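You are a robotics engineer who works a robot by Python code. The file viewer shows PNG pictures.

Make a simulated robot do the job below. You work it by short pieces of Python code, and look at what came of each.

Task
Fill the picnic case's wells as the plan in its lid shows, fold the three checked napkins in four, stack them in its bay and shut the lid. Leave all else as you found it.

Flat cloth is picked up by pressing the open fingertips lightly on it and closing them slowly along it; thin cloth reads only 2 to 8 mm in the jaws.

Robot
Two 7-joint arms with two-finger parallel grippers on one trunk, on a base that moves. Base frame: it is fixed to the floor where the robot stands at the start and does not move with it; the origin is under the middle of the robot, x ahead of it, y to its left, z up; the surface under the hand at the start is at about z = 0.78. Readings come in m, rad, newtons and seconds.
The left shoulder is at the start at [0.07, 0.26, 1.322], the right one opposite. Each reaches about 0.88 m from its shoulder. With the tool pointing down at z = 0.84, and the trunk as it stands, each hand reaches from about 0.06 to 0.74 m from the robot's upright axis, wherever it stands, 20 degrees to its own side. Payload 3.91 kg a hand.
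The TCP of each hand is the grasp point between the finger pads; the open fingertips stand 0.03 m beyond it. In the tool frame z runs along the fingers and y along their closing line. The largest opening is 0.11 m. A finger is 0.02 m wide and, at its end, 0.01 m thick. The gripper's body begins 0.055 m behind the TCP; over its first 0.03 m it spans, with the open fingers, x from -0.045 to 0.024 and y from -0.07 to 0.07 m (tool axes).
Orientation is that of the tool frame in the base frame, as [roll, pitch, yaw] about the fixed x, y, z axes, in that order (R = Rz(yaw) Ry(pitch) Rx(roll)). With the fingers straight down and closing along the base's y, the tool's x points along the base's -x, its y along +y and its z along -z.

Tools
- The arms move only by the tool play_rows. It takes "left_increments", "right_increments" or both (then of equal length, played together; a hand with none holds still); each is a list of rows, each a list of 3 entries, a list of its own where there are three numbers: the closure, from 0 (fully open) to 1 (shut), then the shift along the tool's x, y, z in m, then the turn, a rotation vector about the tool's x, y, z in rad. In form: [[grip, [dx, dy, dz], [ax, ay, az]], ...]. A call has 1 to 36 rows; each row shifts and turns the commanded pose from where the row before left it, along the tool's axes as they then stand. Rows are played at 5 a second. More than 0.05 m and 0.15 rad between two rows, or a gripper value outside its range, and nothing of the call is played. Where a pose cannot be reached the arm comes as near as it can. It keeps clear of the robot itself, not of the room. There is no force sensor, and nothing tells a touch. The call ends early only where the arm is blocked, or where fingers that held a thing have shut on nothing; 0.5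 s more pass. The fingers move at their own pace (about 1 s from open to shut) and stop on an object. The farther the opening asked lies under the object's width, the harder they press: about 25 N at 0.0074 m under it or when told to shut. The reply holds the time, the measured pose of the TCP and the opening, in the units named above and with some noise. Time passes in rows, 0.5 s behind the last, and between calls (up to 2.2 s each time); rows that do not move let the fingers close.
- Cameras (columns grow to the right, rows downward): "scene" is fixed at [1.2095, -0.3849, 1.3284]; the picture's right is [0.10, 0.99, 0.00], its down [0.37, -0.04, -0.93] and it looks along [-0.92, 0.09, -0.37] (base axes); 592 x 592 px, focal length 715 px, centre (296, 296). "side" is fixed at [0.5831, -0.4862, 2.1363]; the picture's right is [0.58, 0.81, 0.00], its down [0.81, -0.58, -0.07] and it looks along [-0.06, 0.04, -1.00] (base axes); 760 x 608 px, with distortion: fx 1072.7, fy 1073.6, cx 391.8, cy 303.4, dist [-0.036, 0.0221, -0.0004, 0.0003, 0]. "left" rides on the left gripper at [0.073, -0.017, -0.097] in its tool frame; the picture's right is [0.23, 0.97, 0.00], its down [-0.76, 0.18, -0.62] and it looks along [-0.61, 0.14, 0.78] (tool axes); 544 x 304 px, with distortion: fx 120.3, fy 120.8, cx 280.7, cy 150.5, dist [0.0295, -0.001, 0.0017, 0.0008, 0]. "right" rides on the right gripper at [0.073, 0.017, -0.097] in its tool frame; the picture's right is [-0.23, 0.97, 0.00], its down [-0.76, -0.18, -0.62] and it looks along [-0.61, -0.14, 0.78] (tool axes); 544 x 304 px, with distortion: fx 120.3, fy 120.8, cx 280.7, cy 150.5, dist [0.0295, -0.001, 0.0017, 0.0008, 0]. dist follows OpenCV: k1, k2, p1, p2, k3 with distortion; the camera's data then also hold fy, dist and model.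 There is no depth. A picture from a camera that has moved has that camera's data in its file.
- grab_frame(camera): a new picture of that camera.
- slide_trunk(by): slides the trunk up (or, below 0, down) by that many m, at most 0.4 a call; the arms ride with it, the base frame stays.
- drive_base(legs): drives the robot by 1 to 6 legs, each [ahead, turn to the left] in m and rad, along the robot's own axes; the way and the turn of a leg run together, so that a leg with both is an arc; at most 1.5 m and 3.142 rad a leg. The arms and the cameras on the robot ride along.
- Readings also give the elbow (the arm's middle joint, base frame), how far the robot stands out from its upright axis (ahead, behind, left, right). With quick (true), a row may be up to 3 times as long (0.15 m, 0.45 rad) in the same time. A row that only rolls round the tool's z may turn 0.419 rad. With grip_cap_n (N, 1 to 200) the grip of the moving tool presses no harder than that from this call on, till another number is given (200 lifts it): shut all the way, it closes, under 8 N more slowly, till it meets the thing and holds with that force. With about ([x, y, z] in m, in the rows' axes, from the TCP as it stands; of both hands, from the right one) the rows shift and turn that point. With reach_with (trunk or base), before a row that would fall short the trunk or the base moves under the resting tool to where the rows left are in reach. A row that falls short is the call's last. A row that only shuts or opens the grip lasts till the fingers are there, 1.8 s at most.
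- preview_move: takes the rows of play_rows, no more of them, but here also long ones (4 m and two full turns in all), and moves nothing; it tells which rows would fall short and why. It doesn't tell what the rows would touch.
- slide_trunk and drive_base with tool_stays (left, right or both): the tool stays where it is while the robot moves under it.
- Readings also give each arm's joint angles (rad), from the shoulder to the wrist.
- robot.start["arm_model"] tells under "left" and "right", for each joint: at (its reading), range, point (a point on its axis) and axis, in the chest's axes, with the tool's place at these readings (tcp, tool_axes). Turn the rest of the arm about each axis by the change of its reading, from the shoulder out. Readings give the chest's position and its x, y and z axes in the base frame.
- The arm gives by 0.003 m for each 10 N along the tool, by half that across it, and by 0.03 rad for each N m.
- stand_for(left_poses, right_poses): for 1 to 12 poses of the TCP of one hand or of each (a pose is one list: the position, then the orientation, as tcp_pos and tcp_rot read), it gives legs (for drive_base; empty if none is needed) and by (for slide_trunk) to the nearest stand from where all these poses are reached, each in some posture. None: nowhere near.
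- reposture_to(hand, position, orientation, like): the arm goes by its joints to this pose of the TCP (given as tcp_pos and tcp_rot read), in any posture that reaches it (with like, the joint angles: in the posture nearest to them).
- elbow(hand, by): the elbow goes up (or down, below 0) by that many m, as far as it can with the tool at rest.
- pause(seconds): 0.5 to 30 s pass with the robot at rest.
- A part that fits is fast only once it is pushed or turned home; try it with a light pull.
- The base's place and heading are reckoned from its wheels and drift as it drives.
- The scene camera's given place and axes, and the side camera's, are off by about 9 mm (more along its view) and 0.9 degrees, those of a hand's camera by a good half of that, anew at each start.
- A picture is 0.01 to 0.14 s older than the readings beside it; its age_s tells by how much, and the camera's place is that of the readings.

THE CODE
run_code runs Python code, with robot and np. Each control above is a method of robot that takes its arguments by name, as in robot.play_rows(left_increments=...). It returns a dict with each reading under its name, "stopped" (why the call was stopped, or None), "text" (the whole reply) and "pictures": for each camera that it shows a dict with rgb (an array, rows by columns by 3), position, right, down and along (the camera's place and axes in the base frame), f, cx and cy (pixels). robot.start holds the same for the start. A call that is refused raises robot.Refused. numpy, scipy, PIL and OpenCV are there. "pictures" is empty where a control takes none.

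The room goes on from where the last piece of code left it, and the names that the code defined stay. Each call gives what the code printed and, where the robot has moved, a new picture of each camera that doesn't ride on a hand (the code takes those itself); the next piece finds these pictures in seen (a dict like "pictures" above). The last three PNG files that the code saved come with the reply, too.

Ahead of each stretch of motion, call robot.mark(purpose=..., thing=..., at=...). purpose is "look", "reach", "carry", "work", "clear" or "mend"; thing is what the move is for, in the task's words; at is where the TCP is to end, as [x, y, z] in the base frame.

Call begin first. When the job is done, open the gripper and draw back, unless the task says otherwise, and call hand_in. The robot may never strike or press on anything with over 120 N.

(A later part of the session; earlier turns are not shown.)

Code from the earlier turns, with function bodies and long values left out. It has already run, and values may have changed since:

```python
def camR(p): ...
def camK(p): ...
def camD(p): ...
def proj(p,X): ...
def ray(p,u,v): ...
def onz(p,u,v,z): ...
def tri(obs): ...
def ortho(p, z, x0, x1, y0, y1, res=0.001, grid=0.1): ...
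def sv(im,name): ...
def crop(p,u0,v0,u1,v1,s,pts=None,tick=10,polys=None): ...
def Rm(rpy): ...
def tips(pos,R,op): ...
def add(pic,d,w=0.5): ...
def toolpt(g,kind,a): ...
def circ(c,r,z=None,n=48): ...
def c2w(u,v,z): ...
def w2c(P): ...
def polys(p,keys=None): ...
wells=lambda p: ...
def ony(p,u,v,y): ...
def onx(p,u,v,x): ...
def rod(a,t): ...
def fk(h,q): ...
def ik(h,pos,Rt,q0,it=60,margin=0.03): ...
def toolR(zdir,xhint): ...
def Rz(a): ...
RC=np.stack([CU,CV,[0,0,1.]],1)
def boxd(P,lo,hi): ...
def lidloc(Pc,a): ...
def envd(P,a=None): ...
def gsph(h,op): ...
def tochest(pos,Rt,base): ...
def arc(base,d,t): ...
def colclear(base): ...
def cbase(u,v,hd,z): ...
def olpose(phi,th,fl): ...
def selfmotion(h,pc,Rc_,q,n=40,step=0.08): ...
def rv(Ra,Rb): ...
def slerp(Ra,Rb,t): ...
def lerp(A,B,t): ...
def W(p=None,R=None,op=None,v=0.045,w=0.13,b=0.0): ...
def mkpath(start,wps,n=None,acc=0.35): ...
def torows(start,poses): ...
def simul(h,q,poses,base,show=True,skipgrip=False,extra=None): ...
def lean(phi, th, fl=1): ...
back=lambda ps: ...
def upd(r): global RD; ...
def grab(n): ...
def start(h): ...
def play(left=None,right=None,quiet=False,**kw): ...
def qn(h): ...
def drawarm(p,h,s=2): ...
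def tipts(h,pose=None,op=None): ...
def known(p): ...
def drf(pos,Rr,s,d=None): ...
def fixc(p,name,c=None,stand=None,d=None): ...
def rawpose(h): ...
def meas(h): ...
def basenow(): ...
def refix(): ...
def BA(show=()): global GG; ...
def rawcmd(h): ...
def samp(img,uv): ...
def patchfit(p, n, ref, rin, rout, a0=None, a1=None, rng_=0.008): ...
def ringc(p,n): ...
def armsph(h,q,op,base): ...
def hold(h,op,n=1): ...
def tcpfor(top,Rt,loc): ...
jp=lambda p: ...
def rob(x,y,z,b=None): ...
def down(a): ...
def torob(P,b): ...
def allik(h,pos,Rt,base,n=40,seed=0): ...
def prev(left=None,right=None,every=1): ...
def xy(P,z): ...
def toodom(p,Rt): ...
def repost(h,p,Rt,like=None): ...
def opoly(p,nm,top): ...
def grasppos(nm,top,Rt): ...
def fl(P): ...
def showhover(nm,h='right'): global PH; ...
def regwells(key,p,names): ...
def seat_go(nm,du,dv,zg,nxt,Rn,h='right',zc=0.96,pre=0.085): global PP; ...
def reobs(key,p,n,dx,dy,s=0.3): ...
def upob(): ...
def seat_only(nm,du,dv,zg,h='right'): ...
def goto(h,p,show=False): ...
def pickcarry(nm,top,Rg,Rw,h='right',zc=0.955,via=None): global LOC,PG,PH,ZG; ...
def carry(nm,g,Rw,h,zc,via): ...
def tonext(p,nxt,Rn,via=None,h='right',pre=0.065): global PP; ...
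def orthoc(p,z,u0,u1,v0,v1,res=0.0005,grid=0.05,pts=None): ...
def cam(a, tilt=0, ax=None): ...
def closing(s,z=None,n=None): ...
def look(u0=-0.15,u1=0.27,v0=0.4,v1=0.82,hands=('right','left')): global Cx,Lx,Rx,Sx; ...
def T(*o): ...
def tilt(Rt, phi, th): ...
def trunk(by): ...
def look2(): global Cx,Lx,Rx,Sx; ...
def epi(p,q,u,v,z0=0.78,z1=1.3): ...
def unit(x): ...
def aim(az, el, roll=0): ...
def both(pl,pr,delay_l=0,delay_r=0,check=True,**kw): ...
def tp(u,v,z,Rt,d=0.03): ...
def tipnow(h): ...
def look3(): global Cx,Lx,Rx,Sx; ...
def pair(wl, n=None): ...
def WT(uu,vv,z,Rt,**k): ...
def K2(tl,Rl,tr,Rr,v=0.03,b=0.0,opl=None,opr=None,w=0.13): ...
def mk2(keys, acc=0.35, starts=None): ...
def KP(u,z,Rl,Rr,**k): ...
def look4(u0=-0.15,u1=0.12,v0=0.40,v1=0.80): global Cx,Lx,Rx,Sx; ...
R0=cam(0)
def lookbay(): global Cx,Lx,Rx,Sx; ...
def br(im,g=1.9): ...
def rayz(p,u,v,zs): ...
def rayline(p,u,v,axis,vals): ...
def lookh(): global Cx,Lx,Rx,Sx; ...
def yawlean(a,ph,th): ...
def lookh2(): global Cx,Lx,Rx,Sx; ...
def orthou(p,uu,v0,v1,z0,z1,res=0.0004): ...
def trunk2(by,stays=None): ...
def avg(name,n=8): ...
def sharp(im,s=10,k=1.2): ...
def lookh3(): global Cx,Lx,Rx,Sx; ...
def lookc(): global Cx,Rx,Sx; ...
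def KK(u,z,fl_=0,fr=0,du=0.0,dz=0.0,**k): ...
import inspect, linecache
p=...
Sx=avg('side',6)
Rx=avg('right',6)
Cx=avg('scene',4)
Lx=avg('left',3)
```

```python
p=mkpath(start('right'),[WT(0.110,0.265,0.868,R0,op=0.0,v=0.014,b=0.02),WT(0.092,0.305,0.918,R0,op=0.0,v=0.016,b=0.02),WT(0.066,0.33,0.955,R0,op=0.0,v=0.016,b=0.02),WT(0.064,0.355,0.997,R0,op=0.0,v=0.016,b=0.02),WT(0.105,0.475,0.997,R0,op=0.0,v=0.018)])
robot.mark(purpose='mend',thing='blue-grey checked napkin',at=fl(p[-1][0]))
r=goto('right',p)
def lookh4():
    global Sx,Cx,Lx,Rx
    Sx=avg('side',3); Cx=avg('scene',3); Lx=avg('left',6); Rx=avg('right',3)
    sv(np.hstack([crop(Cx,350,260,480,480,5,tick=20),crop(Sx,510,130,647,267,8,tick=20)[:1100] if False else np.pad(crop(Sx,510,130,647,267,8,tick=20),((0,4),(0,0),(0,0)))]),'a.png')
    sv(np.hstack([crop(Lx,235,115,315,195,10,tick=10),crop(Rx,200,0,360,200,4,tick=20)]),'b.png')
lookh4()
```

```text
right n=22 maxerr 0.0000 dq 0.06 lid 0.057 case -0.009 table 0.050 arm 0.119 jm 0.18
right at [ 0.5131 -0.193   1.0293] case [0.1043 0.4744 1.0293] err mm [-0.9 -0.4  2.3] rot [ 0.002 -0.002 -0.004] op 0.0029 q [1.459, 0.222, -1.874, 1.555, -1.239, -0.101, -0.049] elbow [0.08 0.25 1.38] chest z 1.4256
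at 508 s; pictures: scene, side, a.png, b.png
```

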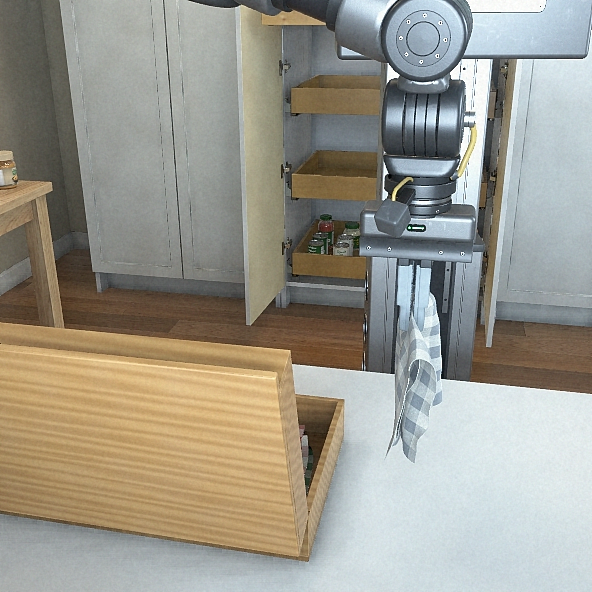

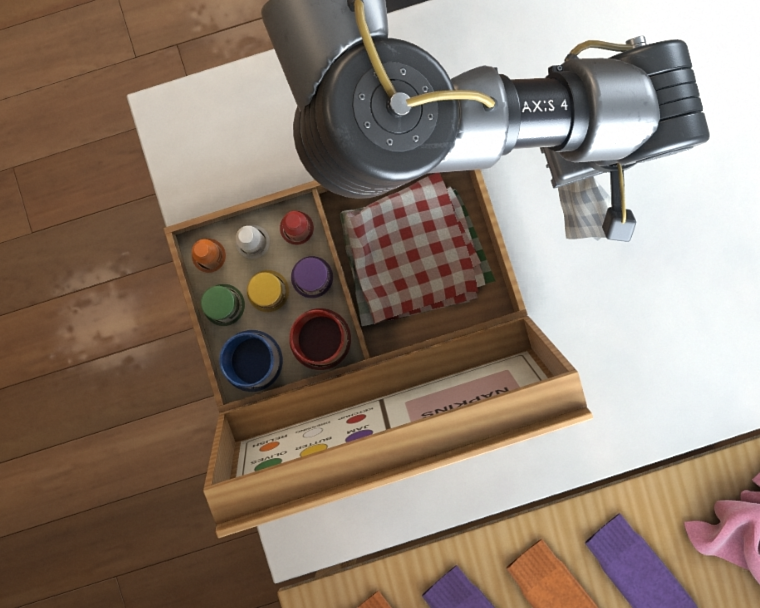

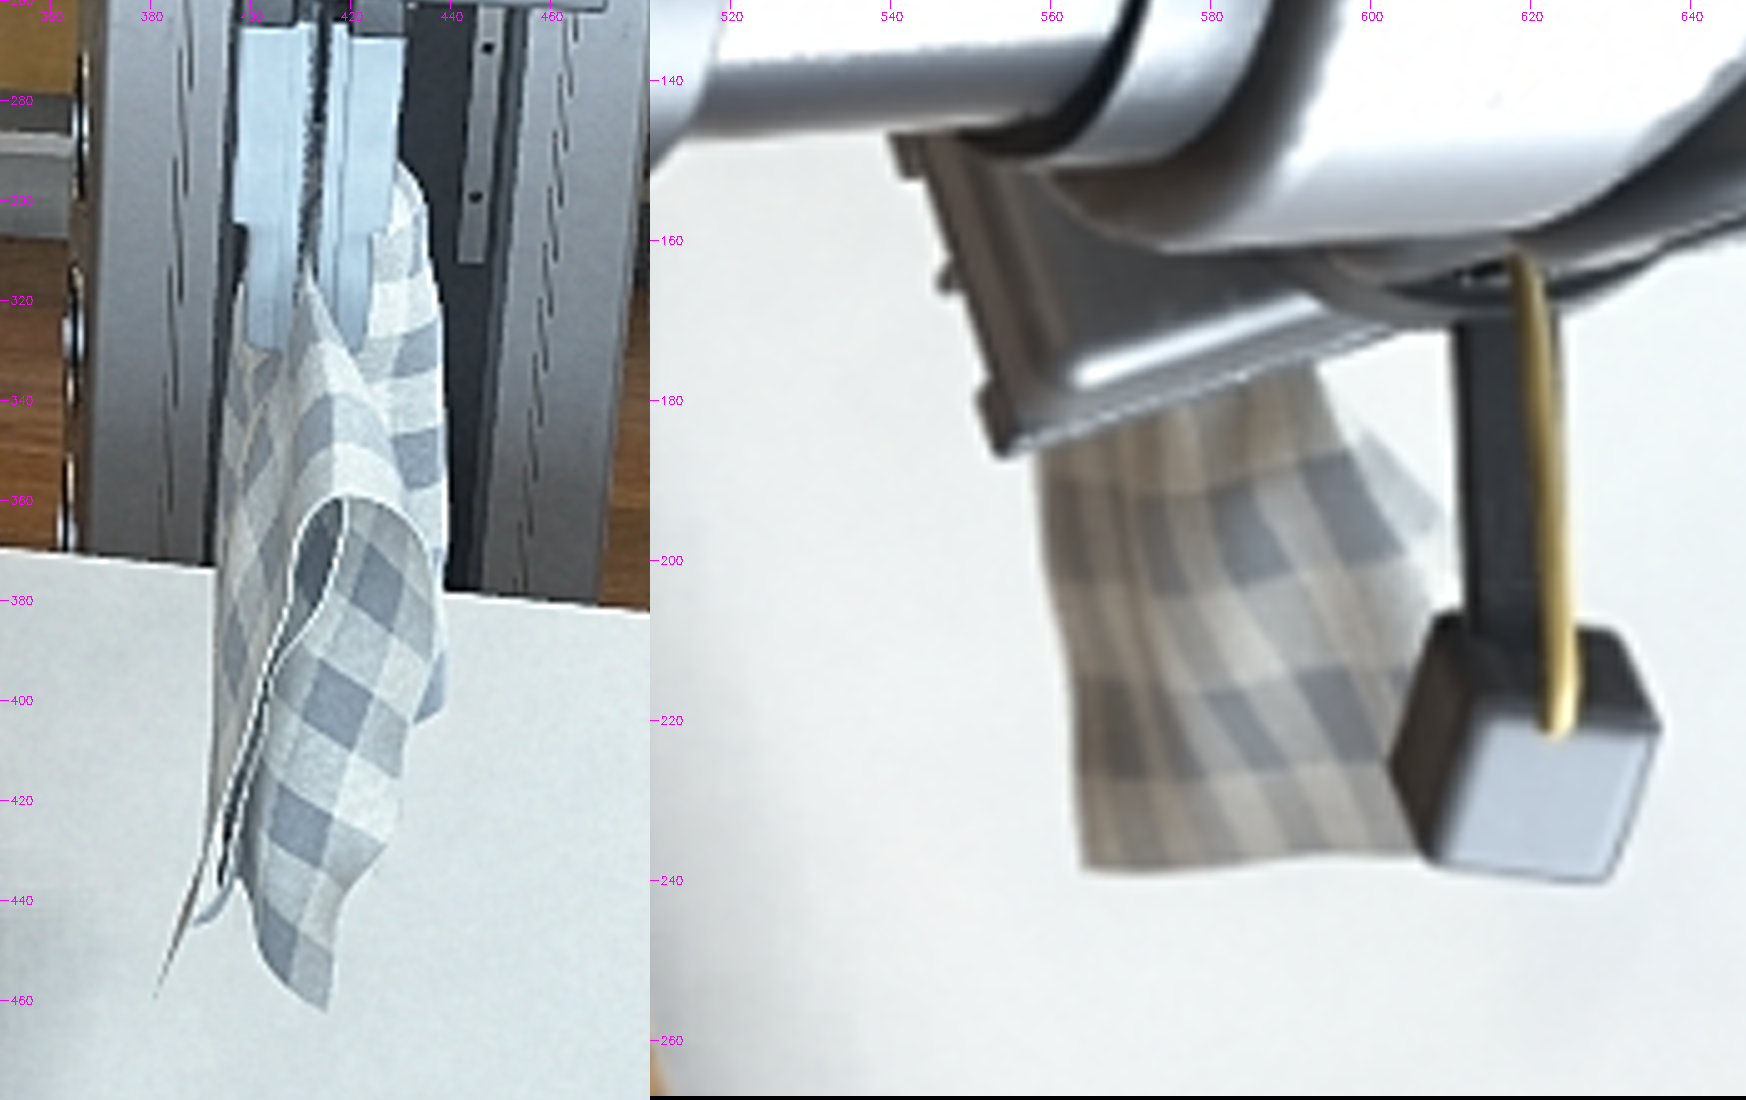

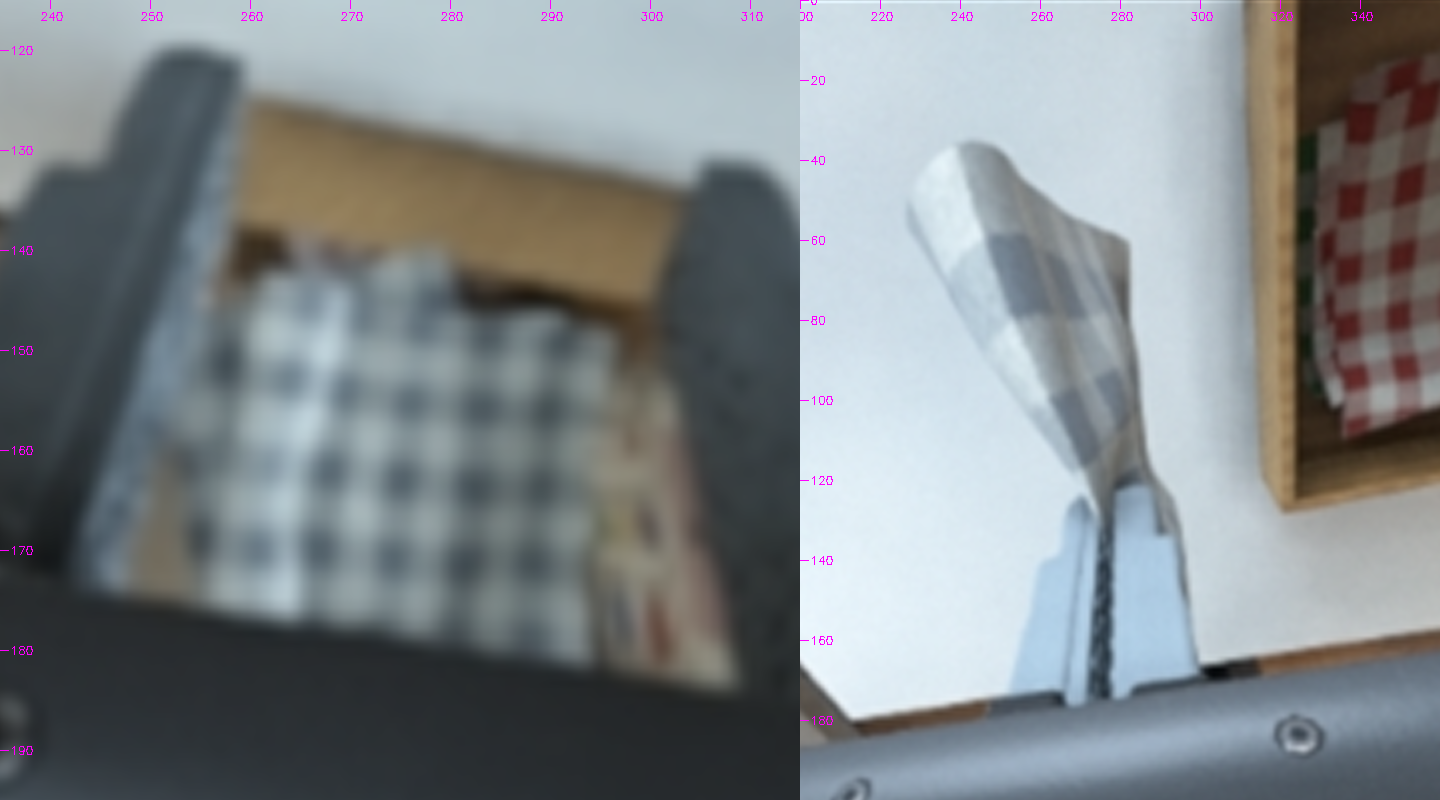

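```python
T((Cx,381.3,459.5),(Sx,564,238.5))
T((Cx,415.3,462),(Lx,297,148.3))
T((Cx,389,444.5),(Lx,280,140))
T((Cx,427,428),(Sx,609,195))
T((Cx,438,402),(Lx,256,144))
T((Cx,420,359),(Rx,243,35.5))
print(tipnow('right'))
def orthov(p,v,u0,u1,z0,z1,res=0.0003):
    import cv2
    U,Z=np.meshgrid(np.arange(u0,u1,res),np.arange(z1,z0,-res))
    P=np.array([c2w(0,v,0)])+U.reshape(-1,1)*RC[:,0]+Z.reshape(-1,1)*np.array([0,0,1.])
    px=np.array(proj(p,P)).reshape(*U.shape,2).astype(np.float32)
    im=cv2.remap(p['rgb'],px[...,0],px[...,1],cv2.INTER_CUBIC).copy()
    for x in np.arange(np.ceil(u0/0.02)*0.02,u1,0.02): c=int((x-u0)/res); cv2.line(im,(c,0),(c,8),(255,0,255),1); cv2.putText(im,'%.2f'%x,(c,22),0,0.45,(255,0,255))
    for x in np.arange(np.ceil(z0/0.02)*0.02,z1,0.02): c=int((z1-x)/res); cv2.line(im,(0,c),(8,c),(255,0,255),1); cv2.putText(im,'%.2f'%x,(10,c),0,0.45,(255,0,255))
    return im
Lx=avg('left',16)
sv(orthov(Lx,0.485,-0.02,0.22,0.82,1.03,0.00025),'a.png')
```

```text
[0.1609 0.4537 0.8674] [[-0.0, 0.0], [0.0, -0.0]]
[0.1753 0.4904 0.8784] [[0.2, 1.1], [-0.2, 0.2]]
[0.1091 0.4576 0.8515] [[0.1, 0.7], [-0.1, 0.1]]
[0.1323 0.5061 0.8977] [[7.0, -1.3], [-5.9, 3.2]]
[0.0285 0.5072 0.8821] [[-0.2, -10.5], [2.4, -2.7]]
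[0.1861 0.4838 1.0042] [[-4.5, 0.5], [-5.3, 2.6]]
[0.10420556 0.47440454 0.9993001 ]
at 509 s; pictures: a.png
```

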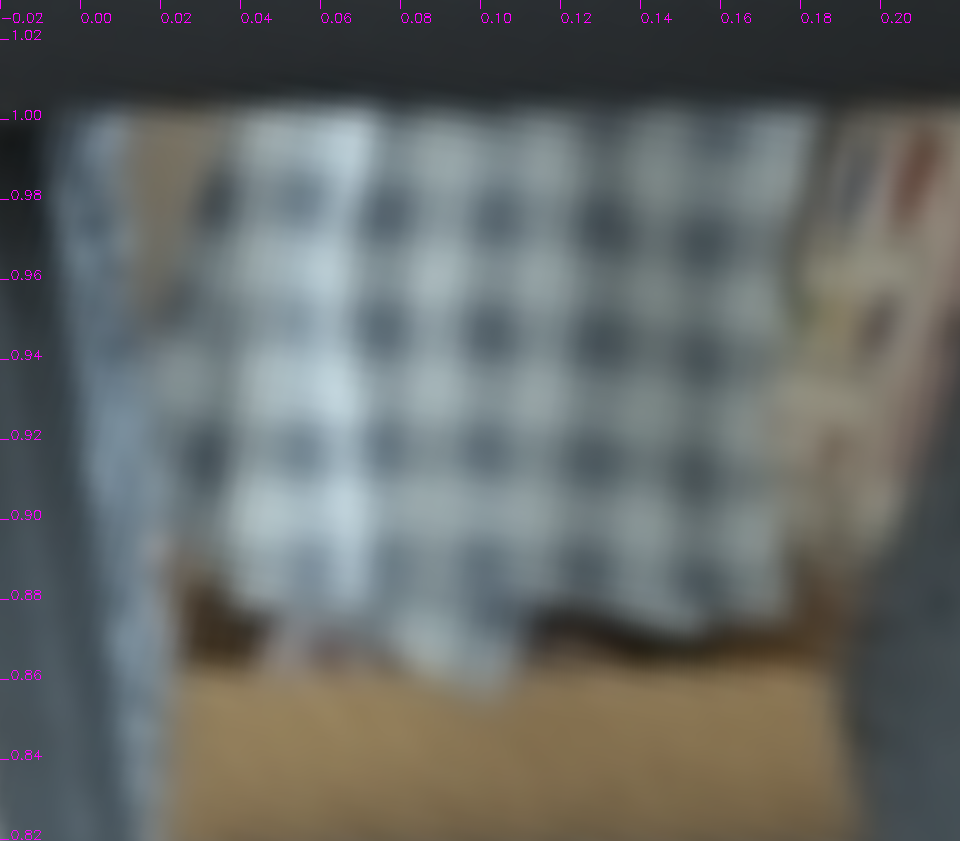

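```python
Cx=avg('scene',16)
im=crop(Cx,372,340,447,470,11,tick=10); im=np.clip(255*(im/255.)**2.0,0,255).astype(np.uint8); sv(im,'a.png')
Rx=avg('right',8); sv(crop(Rx,215,20,315,180,8,tick=10),'b.png')
```

```text
at 509 s; pictures: a.png, b.png
```

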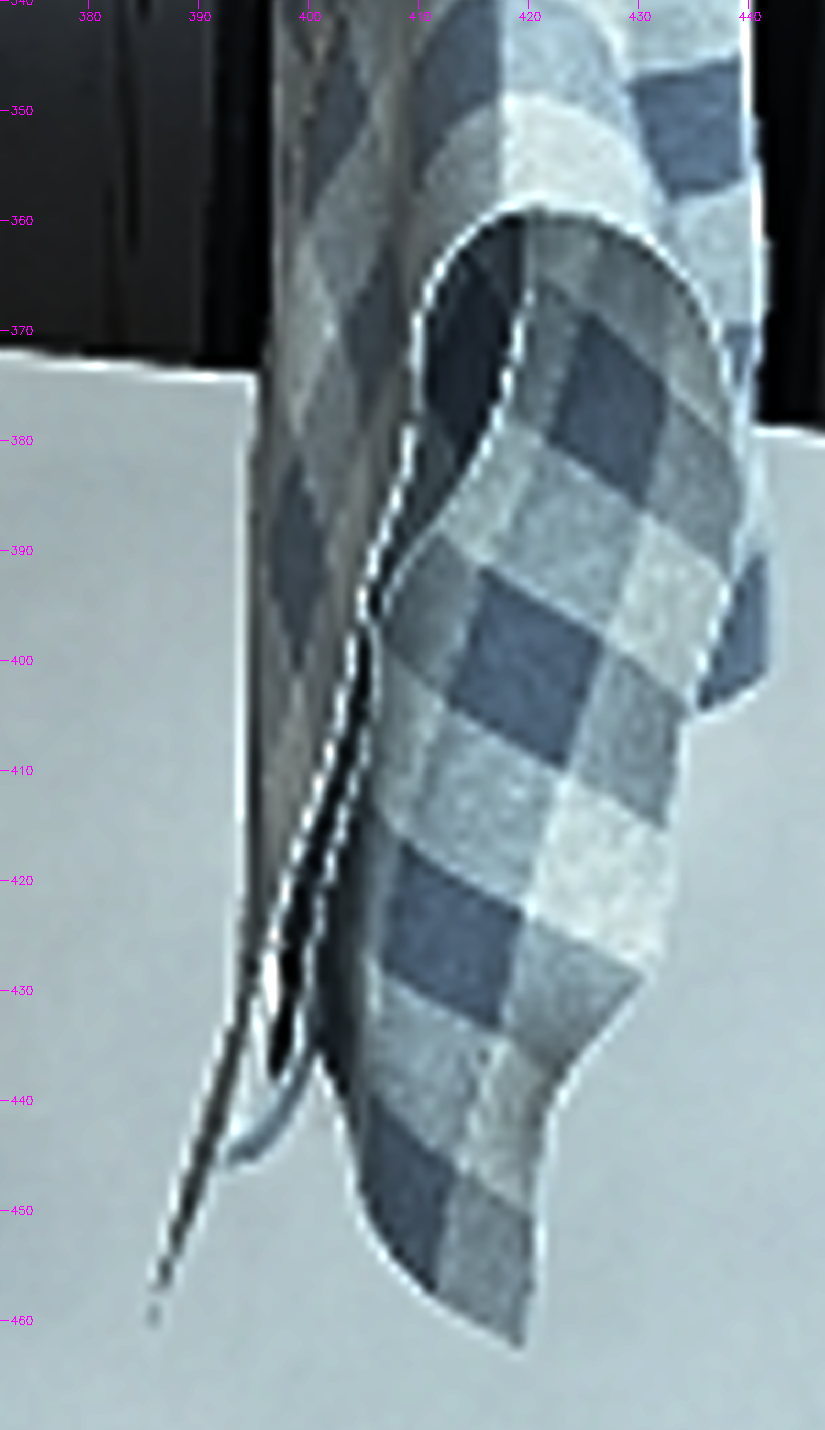

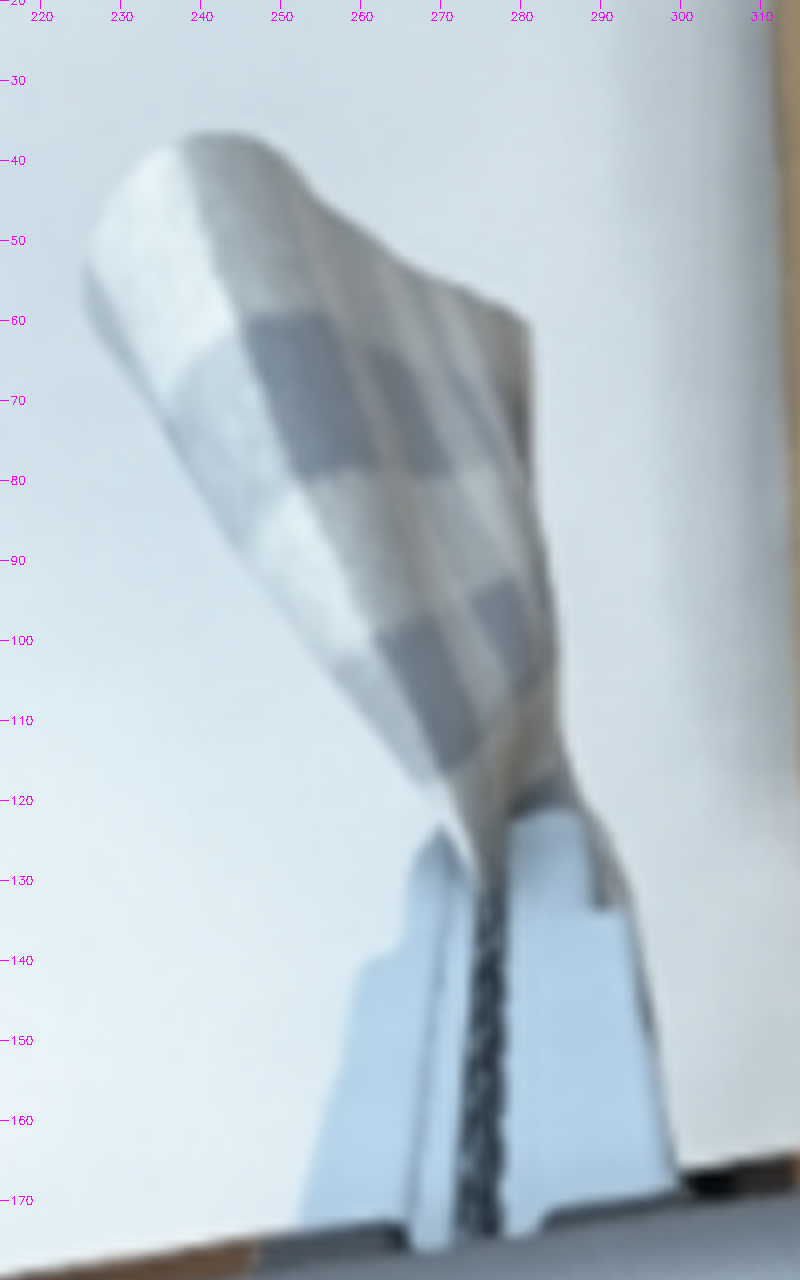

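```python
p=mkpath(start('right'),[WT(0.124,0.455,0.955,R0,op=0.0,v=0.018,b=0.02),WT(0.128,0.425,0.927,R0,op=0.0,v=0.02,b=0.02),WT(0.122,0.375,0.890,R0,op=0.0,v=0.02,b=0.02),WT(0.113,0.30,0.853,R0,op=0.0,v=0.018,b=0.015),WT(0.109,0.264,0.832,R0,op=0.0,v=0.014,b=0.01),WT(0.108,0.238,0.821,R0,op=0.0,v=0.01)])
robot.mark(purpose='carry',thing='blue-grey checked napkin',at=fl(p[-1][0]))
r=goto('right',p)
Sx=avg('side',6); Rx=avg('right',6); Cx=avg('scene',4)
sv(br(orthoc(Sx,0.805,0.0,0.23,0.20,0.40,res=0.0002,grid=0.02),1.5),'a.png')
sv(br(crop(Rx,140,15,320,195,7,tick=10),1.5),'b.png')
```

```text
right n=19 maxerr 0.0002 dq 0.05 lid 0.059 case -0.019 table 0.040 arm 0.121 jm 0.25
right at [ 0.4425 -0.4192  0.8531] case [0.1075 0.2374 0.8531] err mm [-0.7 -0.4  2.1] rot [ 0.002 -0.002 -0.004] op 0.0029 q [1.169, 0.635, -2.075, 1.391, -0.785, -0.192, -0.621] elbow [0.03 0.09 1.29] chest z 1.4254
at 514 s; pictures: scene, side, a.png, b.png
```

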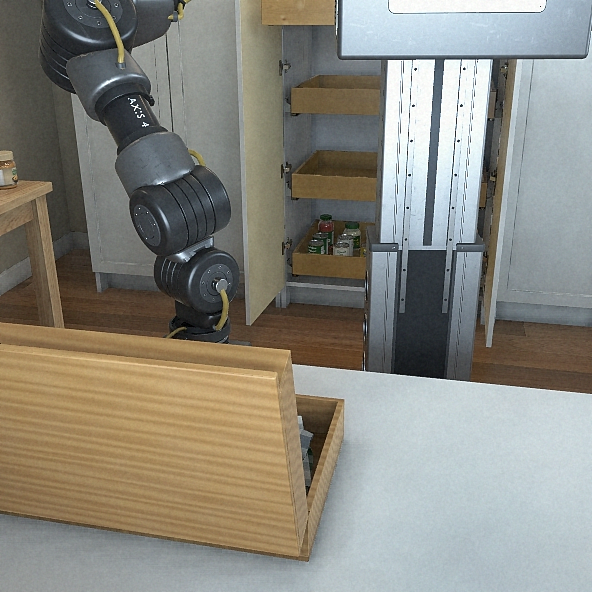

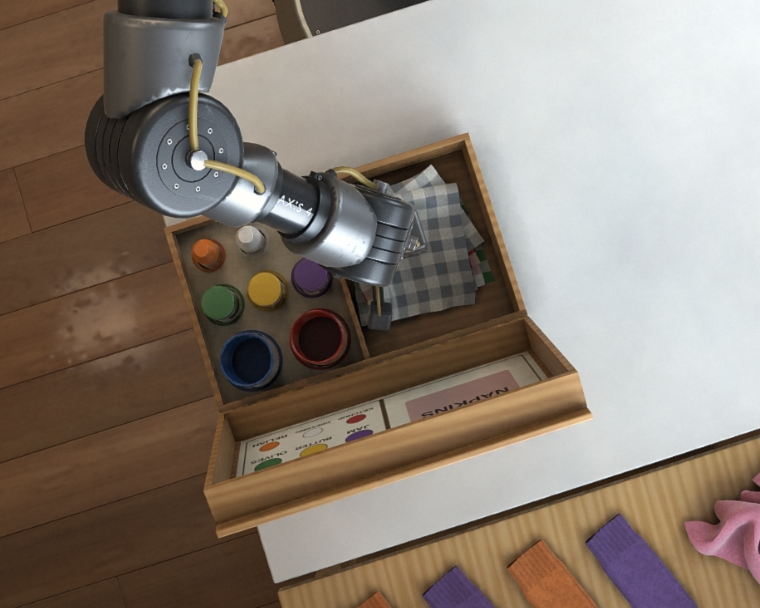

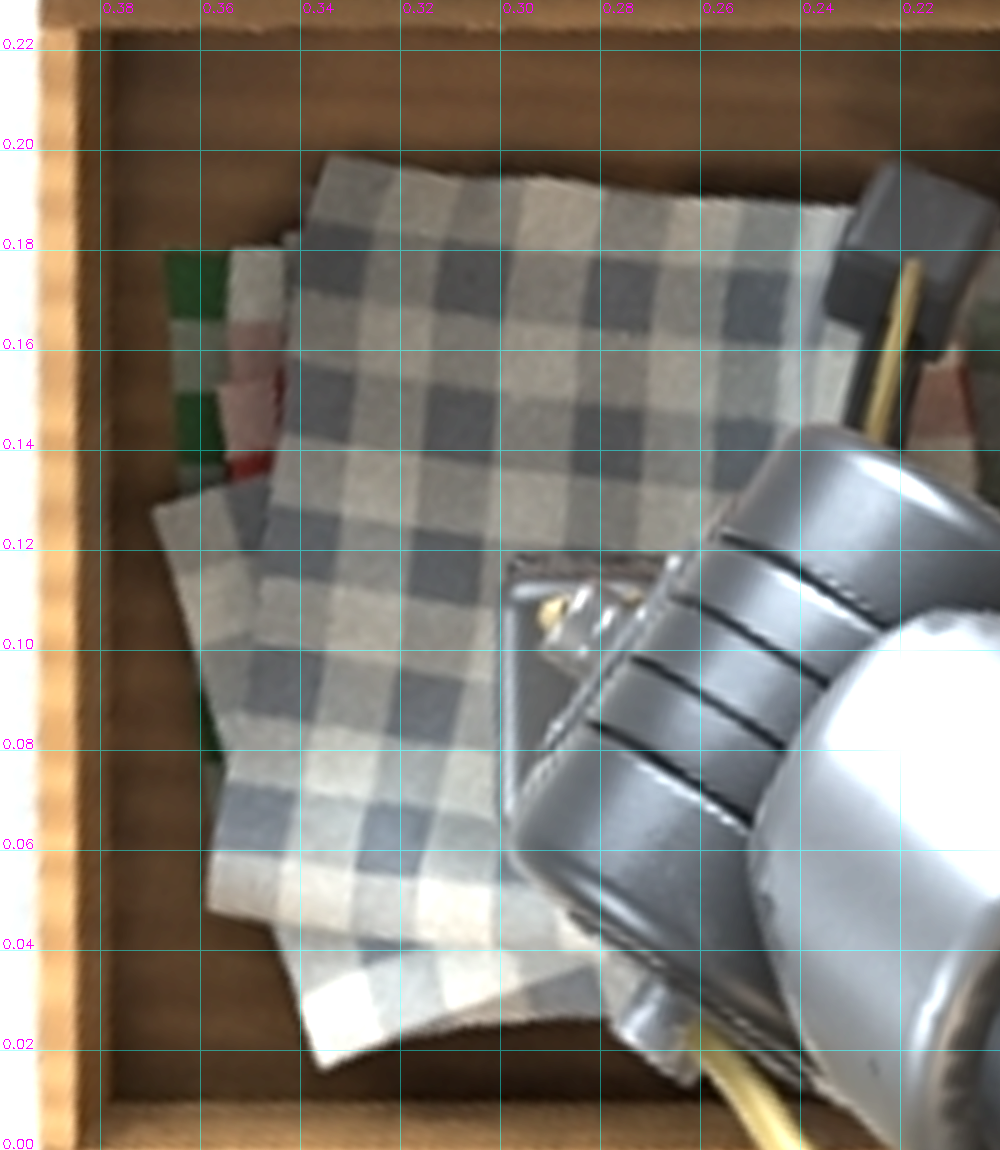

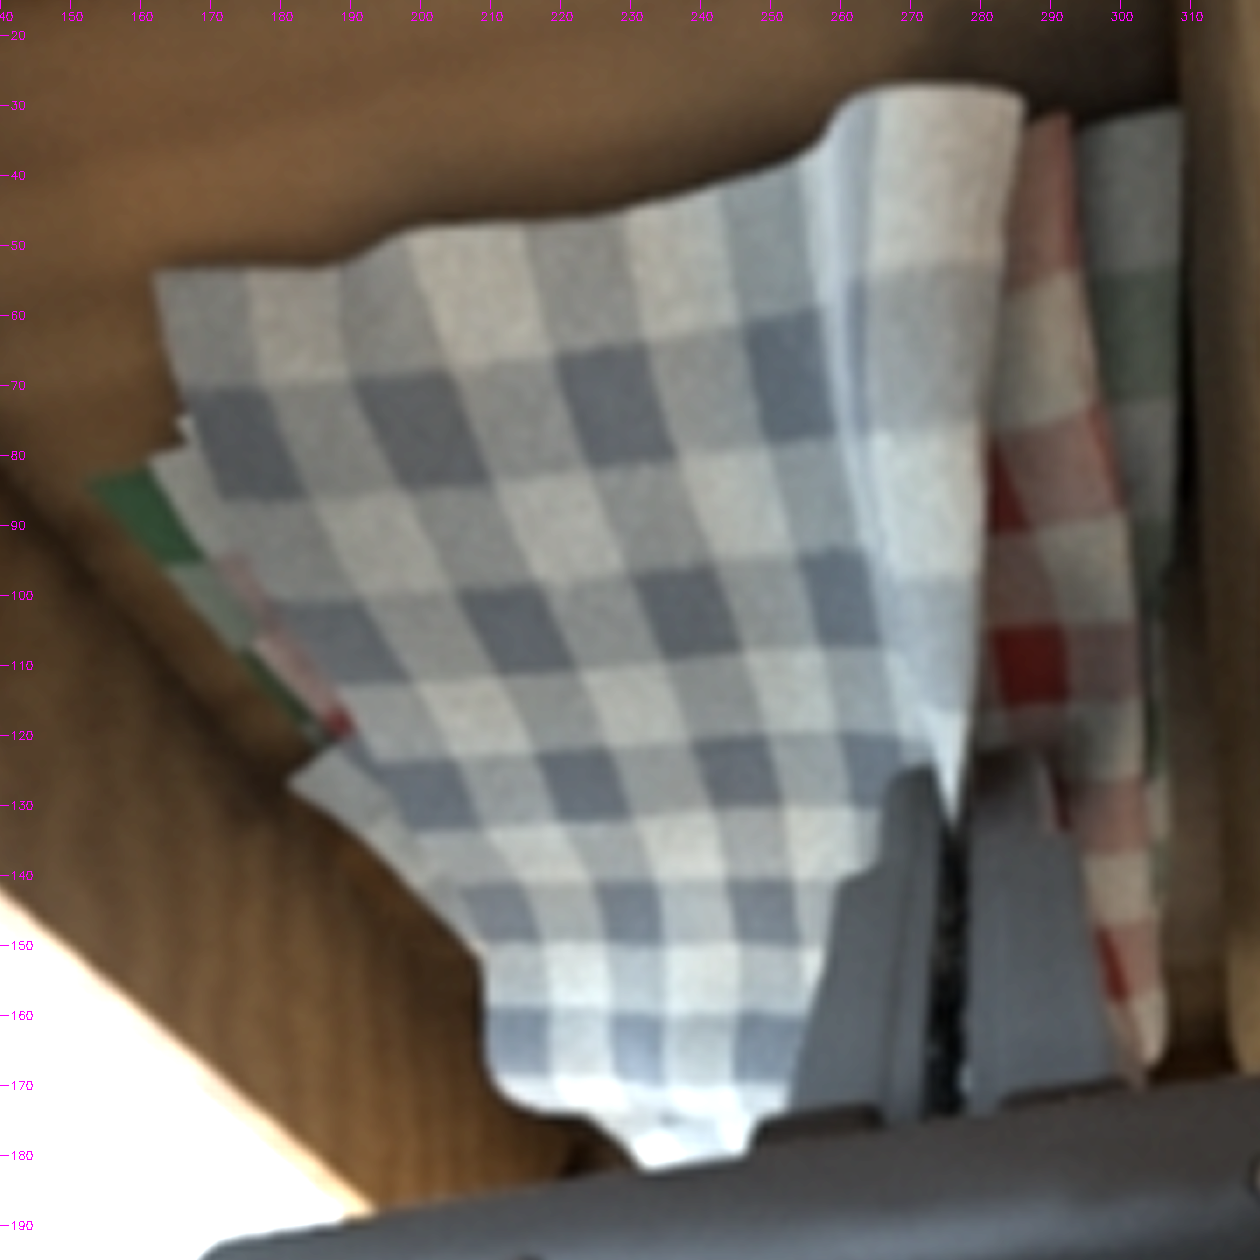

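```python
import io, contextlib
def quiet(f,*a,**k):
    b=io.StringIO()
    with contextlib.redirect_stdout(b): r=f(*a,**k)
    return r,b.getvalue().strip()
def azv(a): return np.array([np.cos(np.radians(a)),np.sin(np.radians(a)),0])
for a,uh,vh,zh,th in [(90,0.08,0.52,1.12,10),(100,0.09,0.53,1.12,10),(110,0.10,0.53,1.12,10),(90,0.08,0.52,1.10,17),(110,0.10,0.52,1.10,17)]:
    RHo=tilt(cam(a),a-180,th)
    pr=mkpath(start('right'),[WT(0.108,0.265,0.868,R0,op=0.0,v=0.016,b=0.02),WT(0.104,0.31,0.93,R0,op=0.0,v=0.022,b=0.03),WT(0.10,0.37,1.01,slerp(R0,RHo,0.12),op=0.0,v=0.028,b=0.04),WT(uh,vh,zh,RHo,op=0.0,v=0.025,w=0.12)])
    Bc=np.array([uh,vh,zh])+RC.T@RHo@R0.T@RC@np.array([0.057,-0.021,-0.132])
    for el in (15,25):
        RLb=aim(a-180,el,0); d=RC.T@RLb[:,2]
        pl=mkpath(start('left'),[WT(*(Bc-0.07*d),RLb,op=0.028,v=0.028,b=0.02),WT(*(Bc+0.018*d),RLb,v=0.015)])
        n=max(len(pl),len(pr)); 
        print(a,th,el,np.round(Bc,3),quiet(simul,'left',qn('left'),pl,basenow(),show=False)[1],'|',prev(left=pl,every=int(np.ceil(len(pl)/36)))[:60])
    print('   ',quiet(simul,'right',qn('right'),pr,basenow(),show=False)[1],'|',prev(right=pr,every=int(np.ceil(len(pr)/36)))[:80])
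```

```text
90 10 15 [0.101 0.599 1.   ] left n=32 maxerr 0.0237 dq 0.54 lid 0.246 case 0.247 table 0.111 arm 0.084 jm 0.03 | left hand would fall short: row 24, 25, 26 (row 24: the arm 
90 10 25 [0.101 0.599 1.   ] left n=32 maxerr 0.1098 dq 0.42 lid 0.266 case 0.286 table 0.125 arm 0.137 jm 0.03 | left hand would fall short: row 8, 9, 10, 11, 12, 13, 14, 15
    right n=23 maxerr 0.0001 dq 0.10 lid 0.062 case -0.008 table 0.051 arm 0.125 jm 0.29 | every row is in reach
100 10 15 [0.097 0.612 1.   ] left n=31 maxerr 0.0002 dq 0.19 lid 0.260 case 0.255 table 0.116 arm 0.076 jm 0.22 | every row is in reach
100 10 25 [0.097 0.612 1.   ] left n=31 maxerr 0.0232 dq 0.50 lid 0.260 case 0.256 table 0.083 arm 0.041 jm 0.03 | left hand would fall short: row 24, 25 (row 24: the arm is s
    right n=25 maxerr 0.0001 dq 0.10 lid 0.062 case -0.008 table 0.051 arm 0.125 jm 0.30 | every row is in reach
110 10 15 [0.093 0.611 1.   ] left n=31 maxerr 0.0002 dq 0.18 lid 0.264 case 0.252 table 0.117 arm 0.073 jm 0.30 | every row is in reach
110 10 25 [0.093 0.611 1.   ] left n=31 maxerr 0.0002 dq 0.26 lid 0.265 case 0.254 table 0.076 arm 0.030 jm 0.19 | every row is in reach
    right n=26 maxerr 0.0002 dq 0.11 lid 0.062 case -0.008 table 0.051 arm 0.125 jm 0.30 | every row is in reach
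90 17 15 [0.101 0.613 0.99 ] left n=32 maxerr 0.0334 dq 0.55 lid 0.257 case 0.254 table 0.104 arm 0.085 jm 0.03 | left hand would fall short: row 23, 24, 25, 26 (row 23: the 
90 17 25 [0.101 0.613 0.99 ] left n=32 maxerr 0.1182 dq 0.43 lid 0.274 case 0.289 table 0.122 arm 0.136 jm 0.03 | left hand would fall short: row 8, 9, 10, 11, 12, 13, 14, 15
    right n=23 maxerr 0.0001 dq 0.11 lid 0.063 case -0.008 table 0.051 arm 0.125 jm 0.31 | every row is in reach
110 17 15 [0.088 0.615 0.99 ] left n=31 maxerr 0.0002 dq 0.18 lid 0.268 case 0.249 table 0.107 arm 0.064 jm 0.32 | every row is in reach
110 17 25 [0.088 0.615 0.99 ] left n=31 maxerr 0.0002 dq 0.29 lid 0.268 case 0.251 table 0.067 arm 0.022 jm 0.15 | every row is in reach
    right n=26 maxerr 0.0002 dq 0.11 lid 0.062 case -0.008 table 0.051 arm 0.125 jm 0.32 | every row is in reach
at 514 s; pictures: scene, side
```

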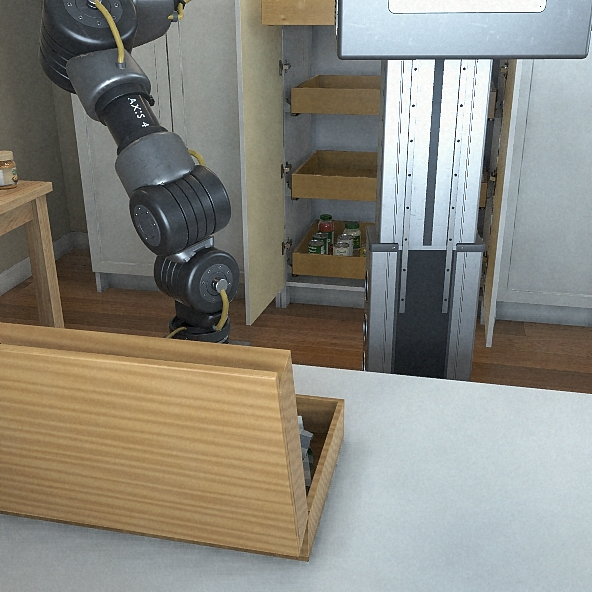

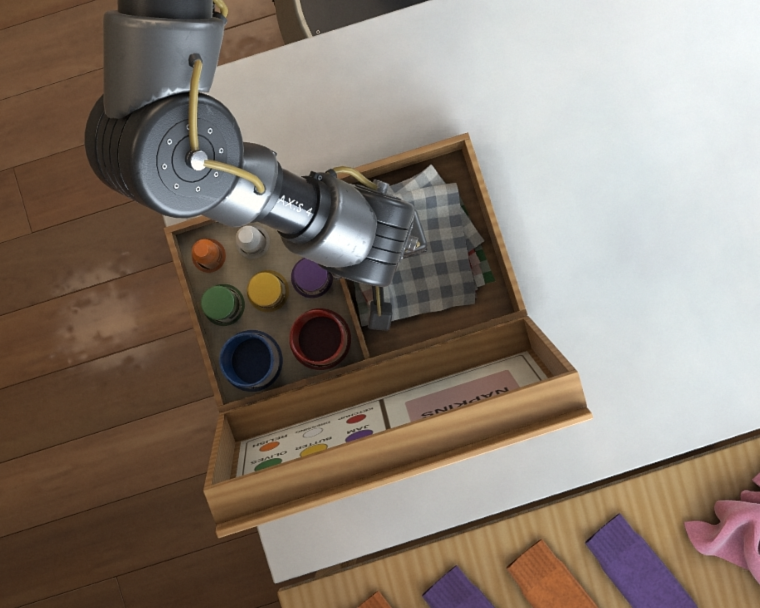

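```python
a,uh,vh,zh,th=110,0.10,0.53,1.14,10
RHo=tilt(cam(a),a-180,th)
pr=mkpath(start('right'),[WT(0.108,0.265,0.868,R0,op=0.0,v=0.016,b=0.02),WT(0.104,0.31,0.93,R0,op=0.0,v=0.022,b=0.03),WT(0.10,0.37,1.015,slerp(R0,RHo,0.12),op=0.0,v=0.026,b=0.04),WT(uh,vh,zh,RHo,op=0.0,v=0.022,w=0.11)])
Bc=np.array([uh,vh,zh])+RC.T@RHo@R0.T@RC@np.array([0.057,-0.021,-0.132])
RLb=aim(a-180,20,0); d=RC.T@RLb[:,2]
pl=mkpath(start('left'),[WT(*(Bc-0.075*d),RLb,op=0.028,v=0.028)])
robot.mark(purpose='mend',thing='blue-grey checked napkin',at=fl(pr[-1][0]))
r=both(pl,pr,delay_l=max(0,len(pr)+2-len(pl)))
def lookh5():
    global Sx,Cx,Lx,Rx
    Sx=avg('side',3); Cx=avg('scene',3); Lx=avg('left',4); Rx=avg('right',3)
    im=crop(Cx,412,170,592,380,5,tick=10); im=np.clip(255*(im/255.)**1.8,0,255).astype(np.uint8); sv(im,'a.png')
    im=crop(Lx,215,10,345,160,7,tick=10); im=np.clip(255*(im/255.)**1.6,0,255).astype(np.uint8); sv(im,'b.png')
lookh5(); print(Bc)
```

```text
left n=29 maxerr 0.0002 dq 0.21 lid 0.346 case 0.316 table 0.113 arm 0.066 jm 0.31
right n=29 maxerr 0.0002 dq 0.10 lid 0.063 case -0.008 table 0.051 arm 0.125 jm 0.29
left at [0.5422 0.0394 0.985 ] case [0.0597 0.7042 0.985 ] err mm [ 0.7 -0.2  1. ] rot [ 0.007 -0.     0.004] op 0.0287 q [0.527, 0.244, -1.297, 0.494, 1.002, 1.492, -1.557] elbow [-0.21  0.85  1.11] chest z 1.425
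right at [ 0.5257 -0.1439  1.1723] case [0.101  0.5249 1.1723] err mm [-0.8  0.   2.8] rot [ 0.006  0.001 -0.   ] op 0.0029 q [1.806, 0.215, -1.927, 1.691, -1.068, 0.239, -1.794] elbow [0.08 0.26 1.5 ] chest z 1.425
[0.09269494 0.61147039 1.01990332]
at 520 s; pictures: scene, side, a.png, b.png
```

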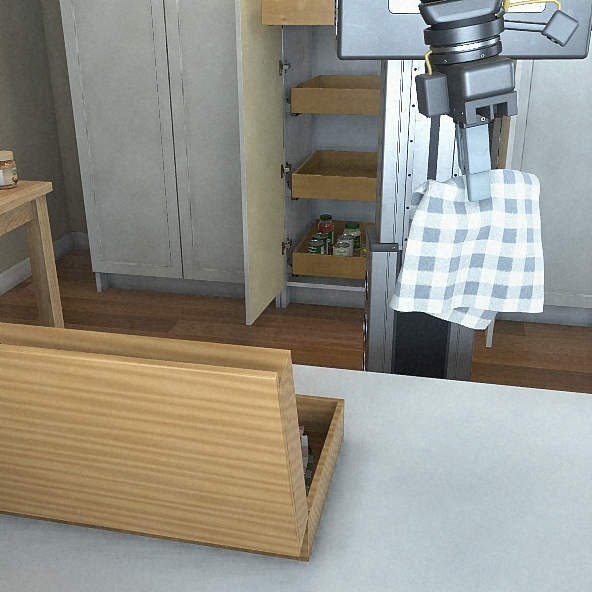

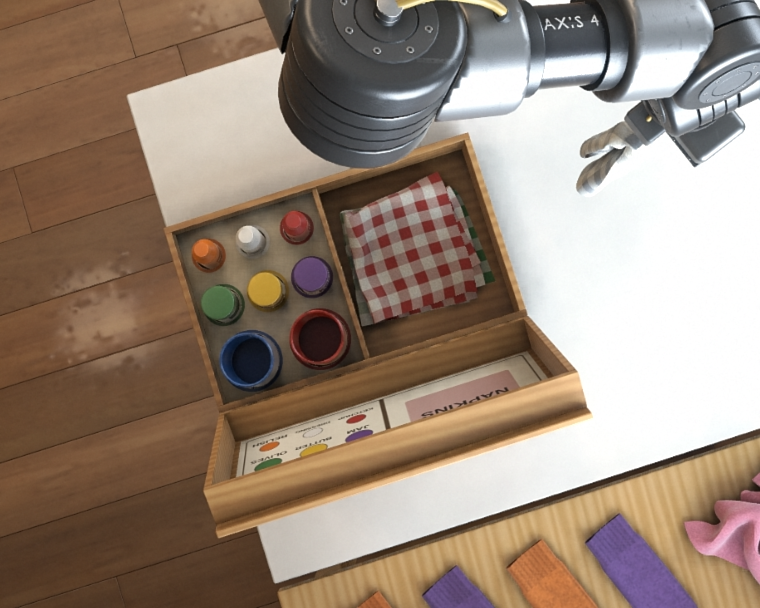

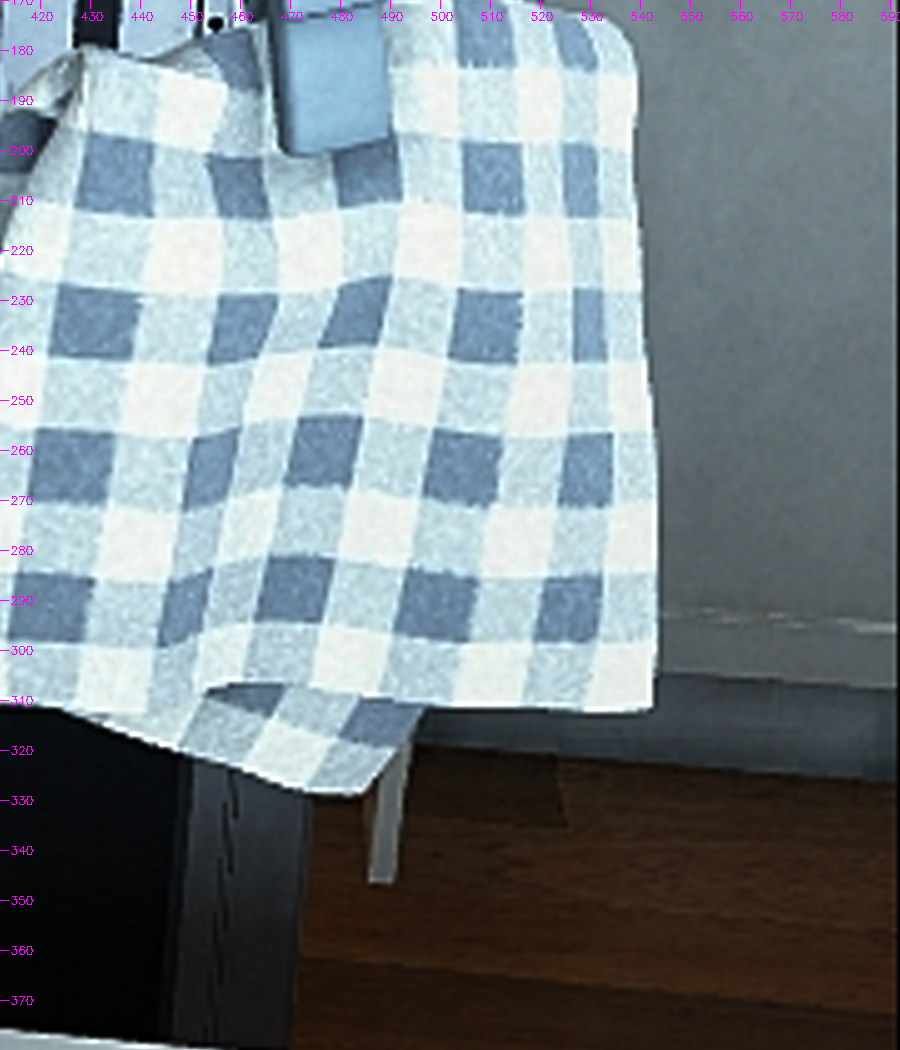

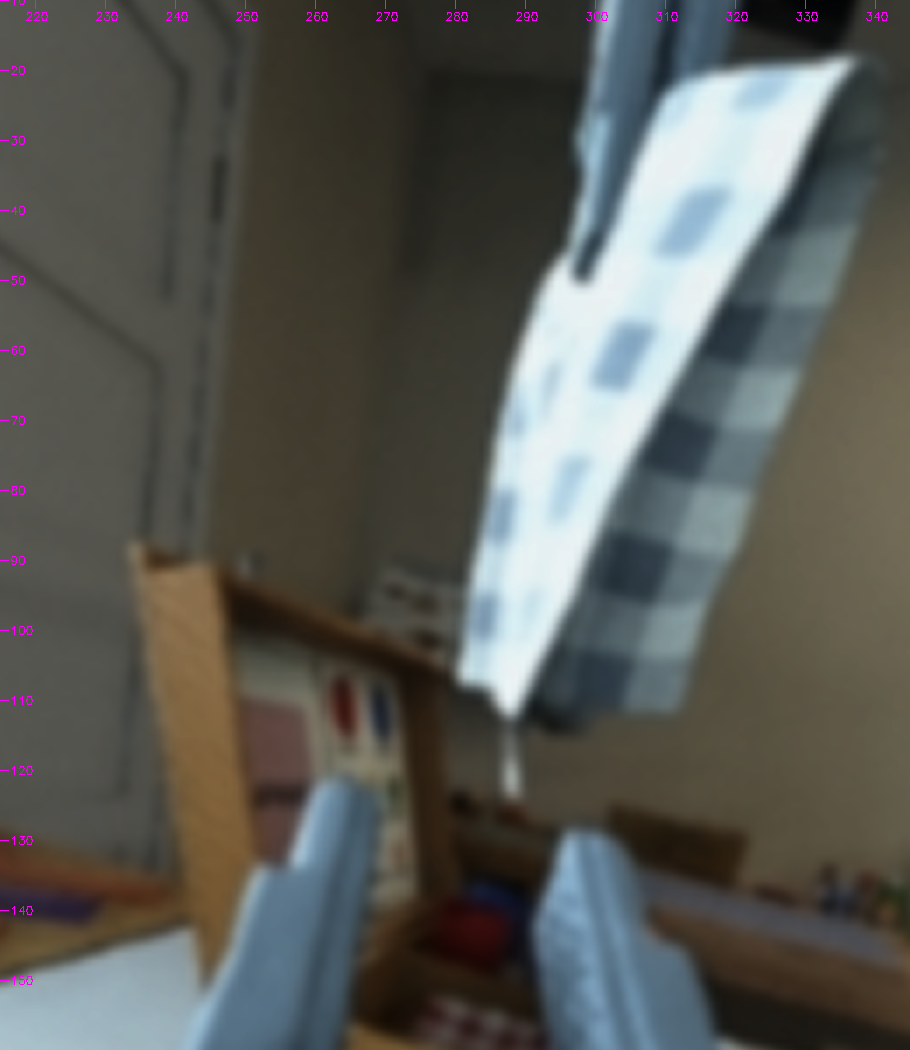

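```python
B0=w2c(T((Cx,542.3,312),(Lx,288.5,112.5)))
B1=w2c(T((Cx,543.2,257),(Lx,305.5,76)))
B2=w2c(T((Cx,494,292),(Lx,283.7,98)))
B3=w2c(T((Cx,526,292),(Lx,291,97)))
B4=w2c(T((Cx,485,329),(Lx,288.5,124)))
print(tipnow('left'))
```

```text
[0.0824 0.6072 1.0207] [[-0.0, -0.3], [-0.1, 0.2]]
[0.0698 0.6025 1.0772] [[0.2, -0.6], [-0.2, 0.4]]
[0.1104 0.5546 1.0483] [[-0.1, 1.3], [0.3, -0.6]]
[0.089  0.5877 1.0457] [[0.2, -1.6], [-0.5, 0.9]]
[0.0896 0.5509 0.9986] [[-0.0, -0.0], [-0.0, 0.0]]
[0.06953341 0.67782246 0.99525296]
at 520 s; pictures: none, as the robot has not moved
```

```python
d1=unit(B1-B0); d2=unit(azv(-57)-d1*(azv(-57)@d1)); nrm=unit(np.cross(d1,d2))
f_=unit(np.cos(np.radians(23))*azv(-64)+[0,0,np.sin(np.radians(23))])
x_=unit(np.cross(nrm,f_)); x_=x_ if x_[2]>0 else -x_
RL7=RC@np.column_stack([x_,np.cross(f_,x_),f_]); print(np.round(RC.T@RL7,2), f_@nrm)
TL=B0+0.017*d2+0.012*d1; print(TL)
pl=mkpath(start('left'),[WT(*(TL-0.05*f_),RL7,op=0.028,v=0.018,b=0.015),WT(*TL,RL7,v=0.012)])
pl+=[(pl[-1][0],RL7,0.0)]*2
robot.mark(purpose='mend',thing='blue-grey checked napkin',at=fl(pl[-1][0]))
r=goto('left',pl)
lookh5()
```

```text
[[-0.39 -0.83  0.4 ]
 [ 0.23 -0.51 -0.83]
 [ 0.89 -0.23  0.39]] -0.0210838083070696
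[0.08888972 0.59189426 1.03317653]
left n=11 maxerr 0.0002 dq 0.13 lid 0.277 case 0.263 table 0.114 arm 0.063 jm 0.03
left at [ 0.5324 -0.0496  1.0221] case [0.0781 0.6166 1.0221] err mm [ 1.2 -0.5  0.6] rot [ 0.001 -0.001  0.005] op 0.002 q [0.641, 0.216, -1.817, 0.695, 1.293, 0.878, -1.766] elbow [-0.19  0.84  1.12] chest z 1.4253
at 523 s; pictures: scene, side, a.png, b.png
```

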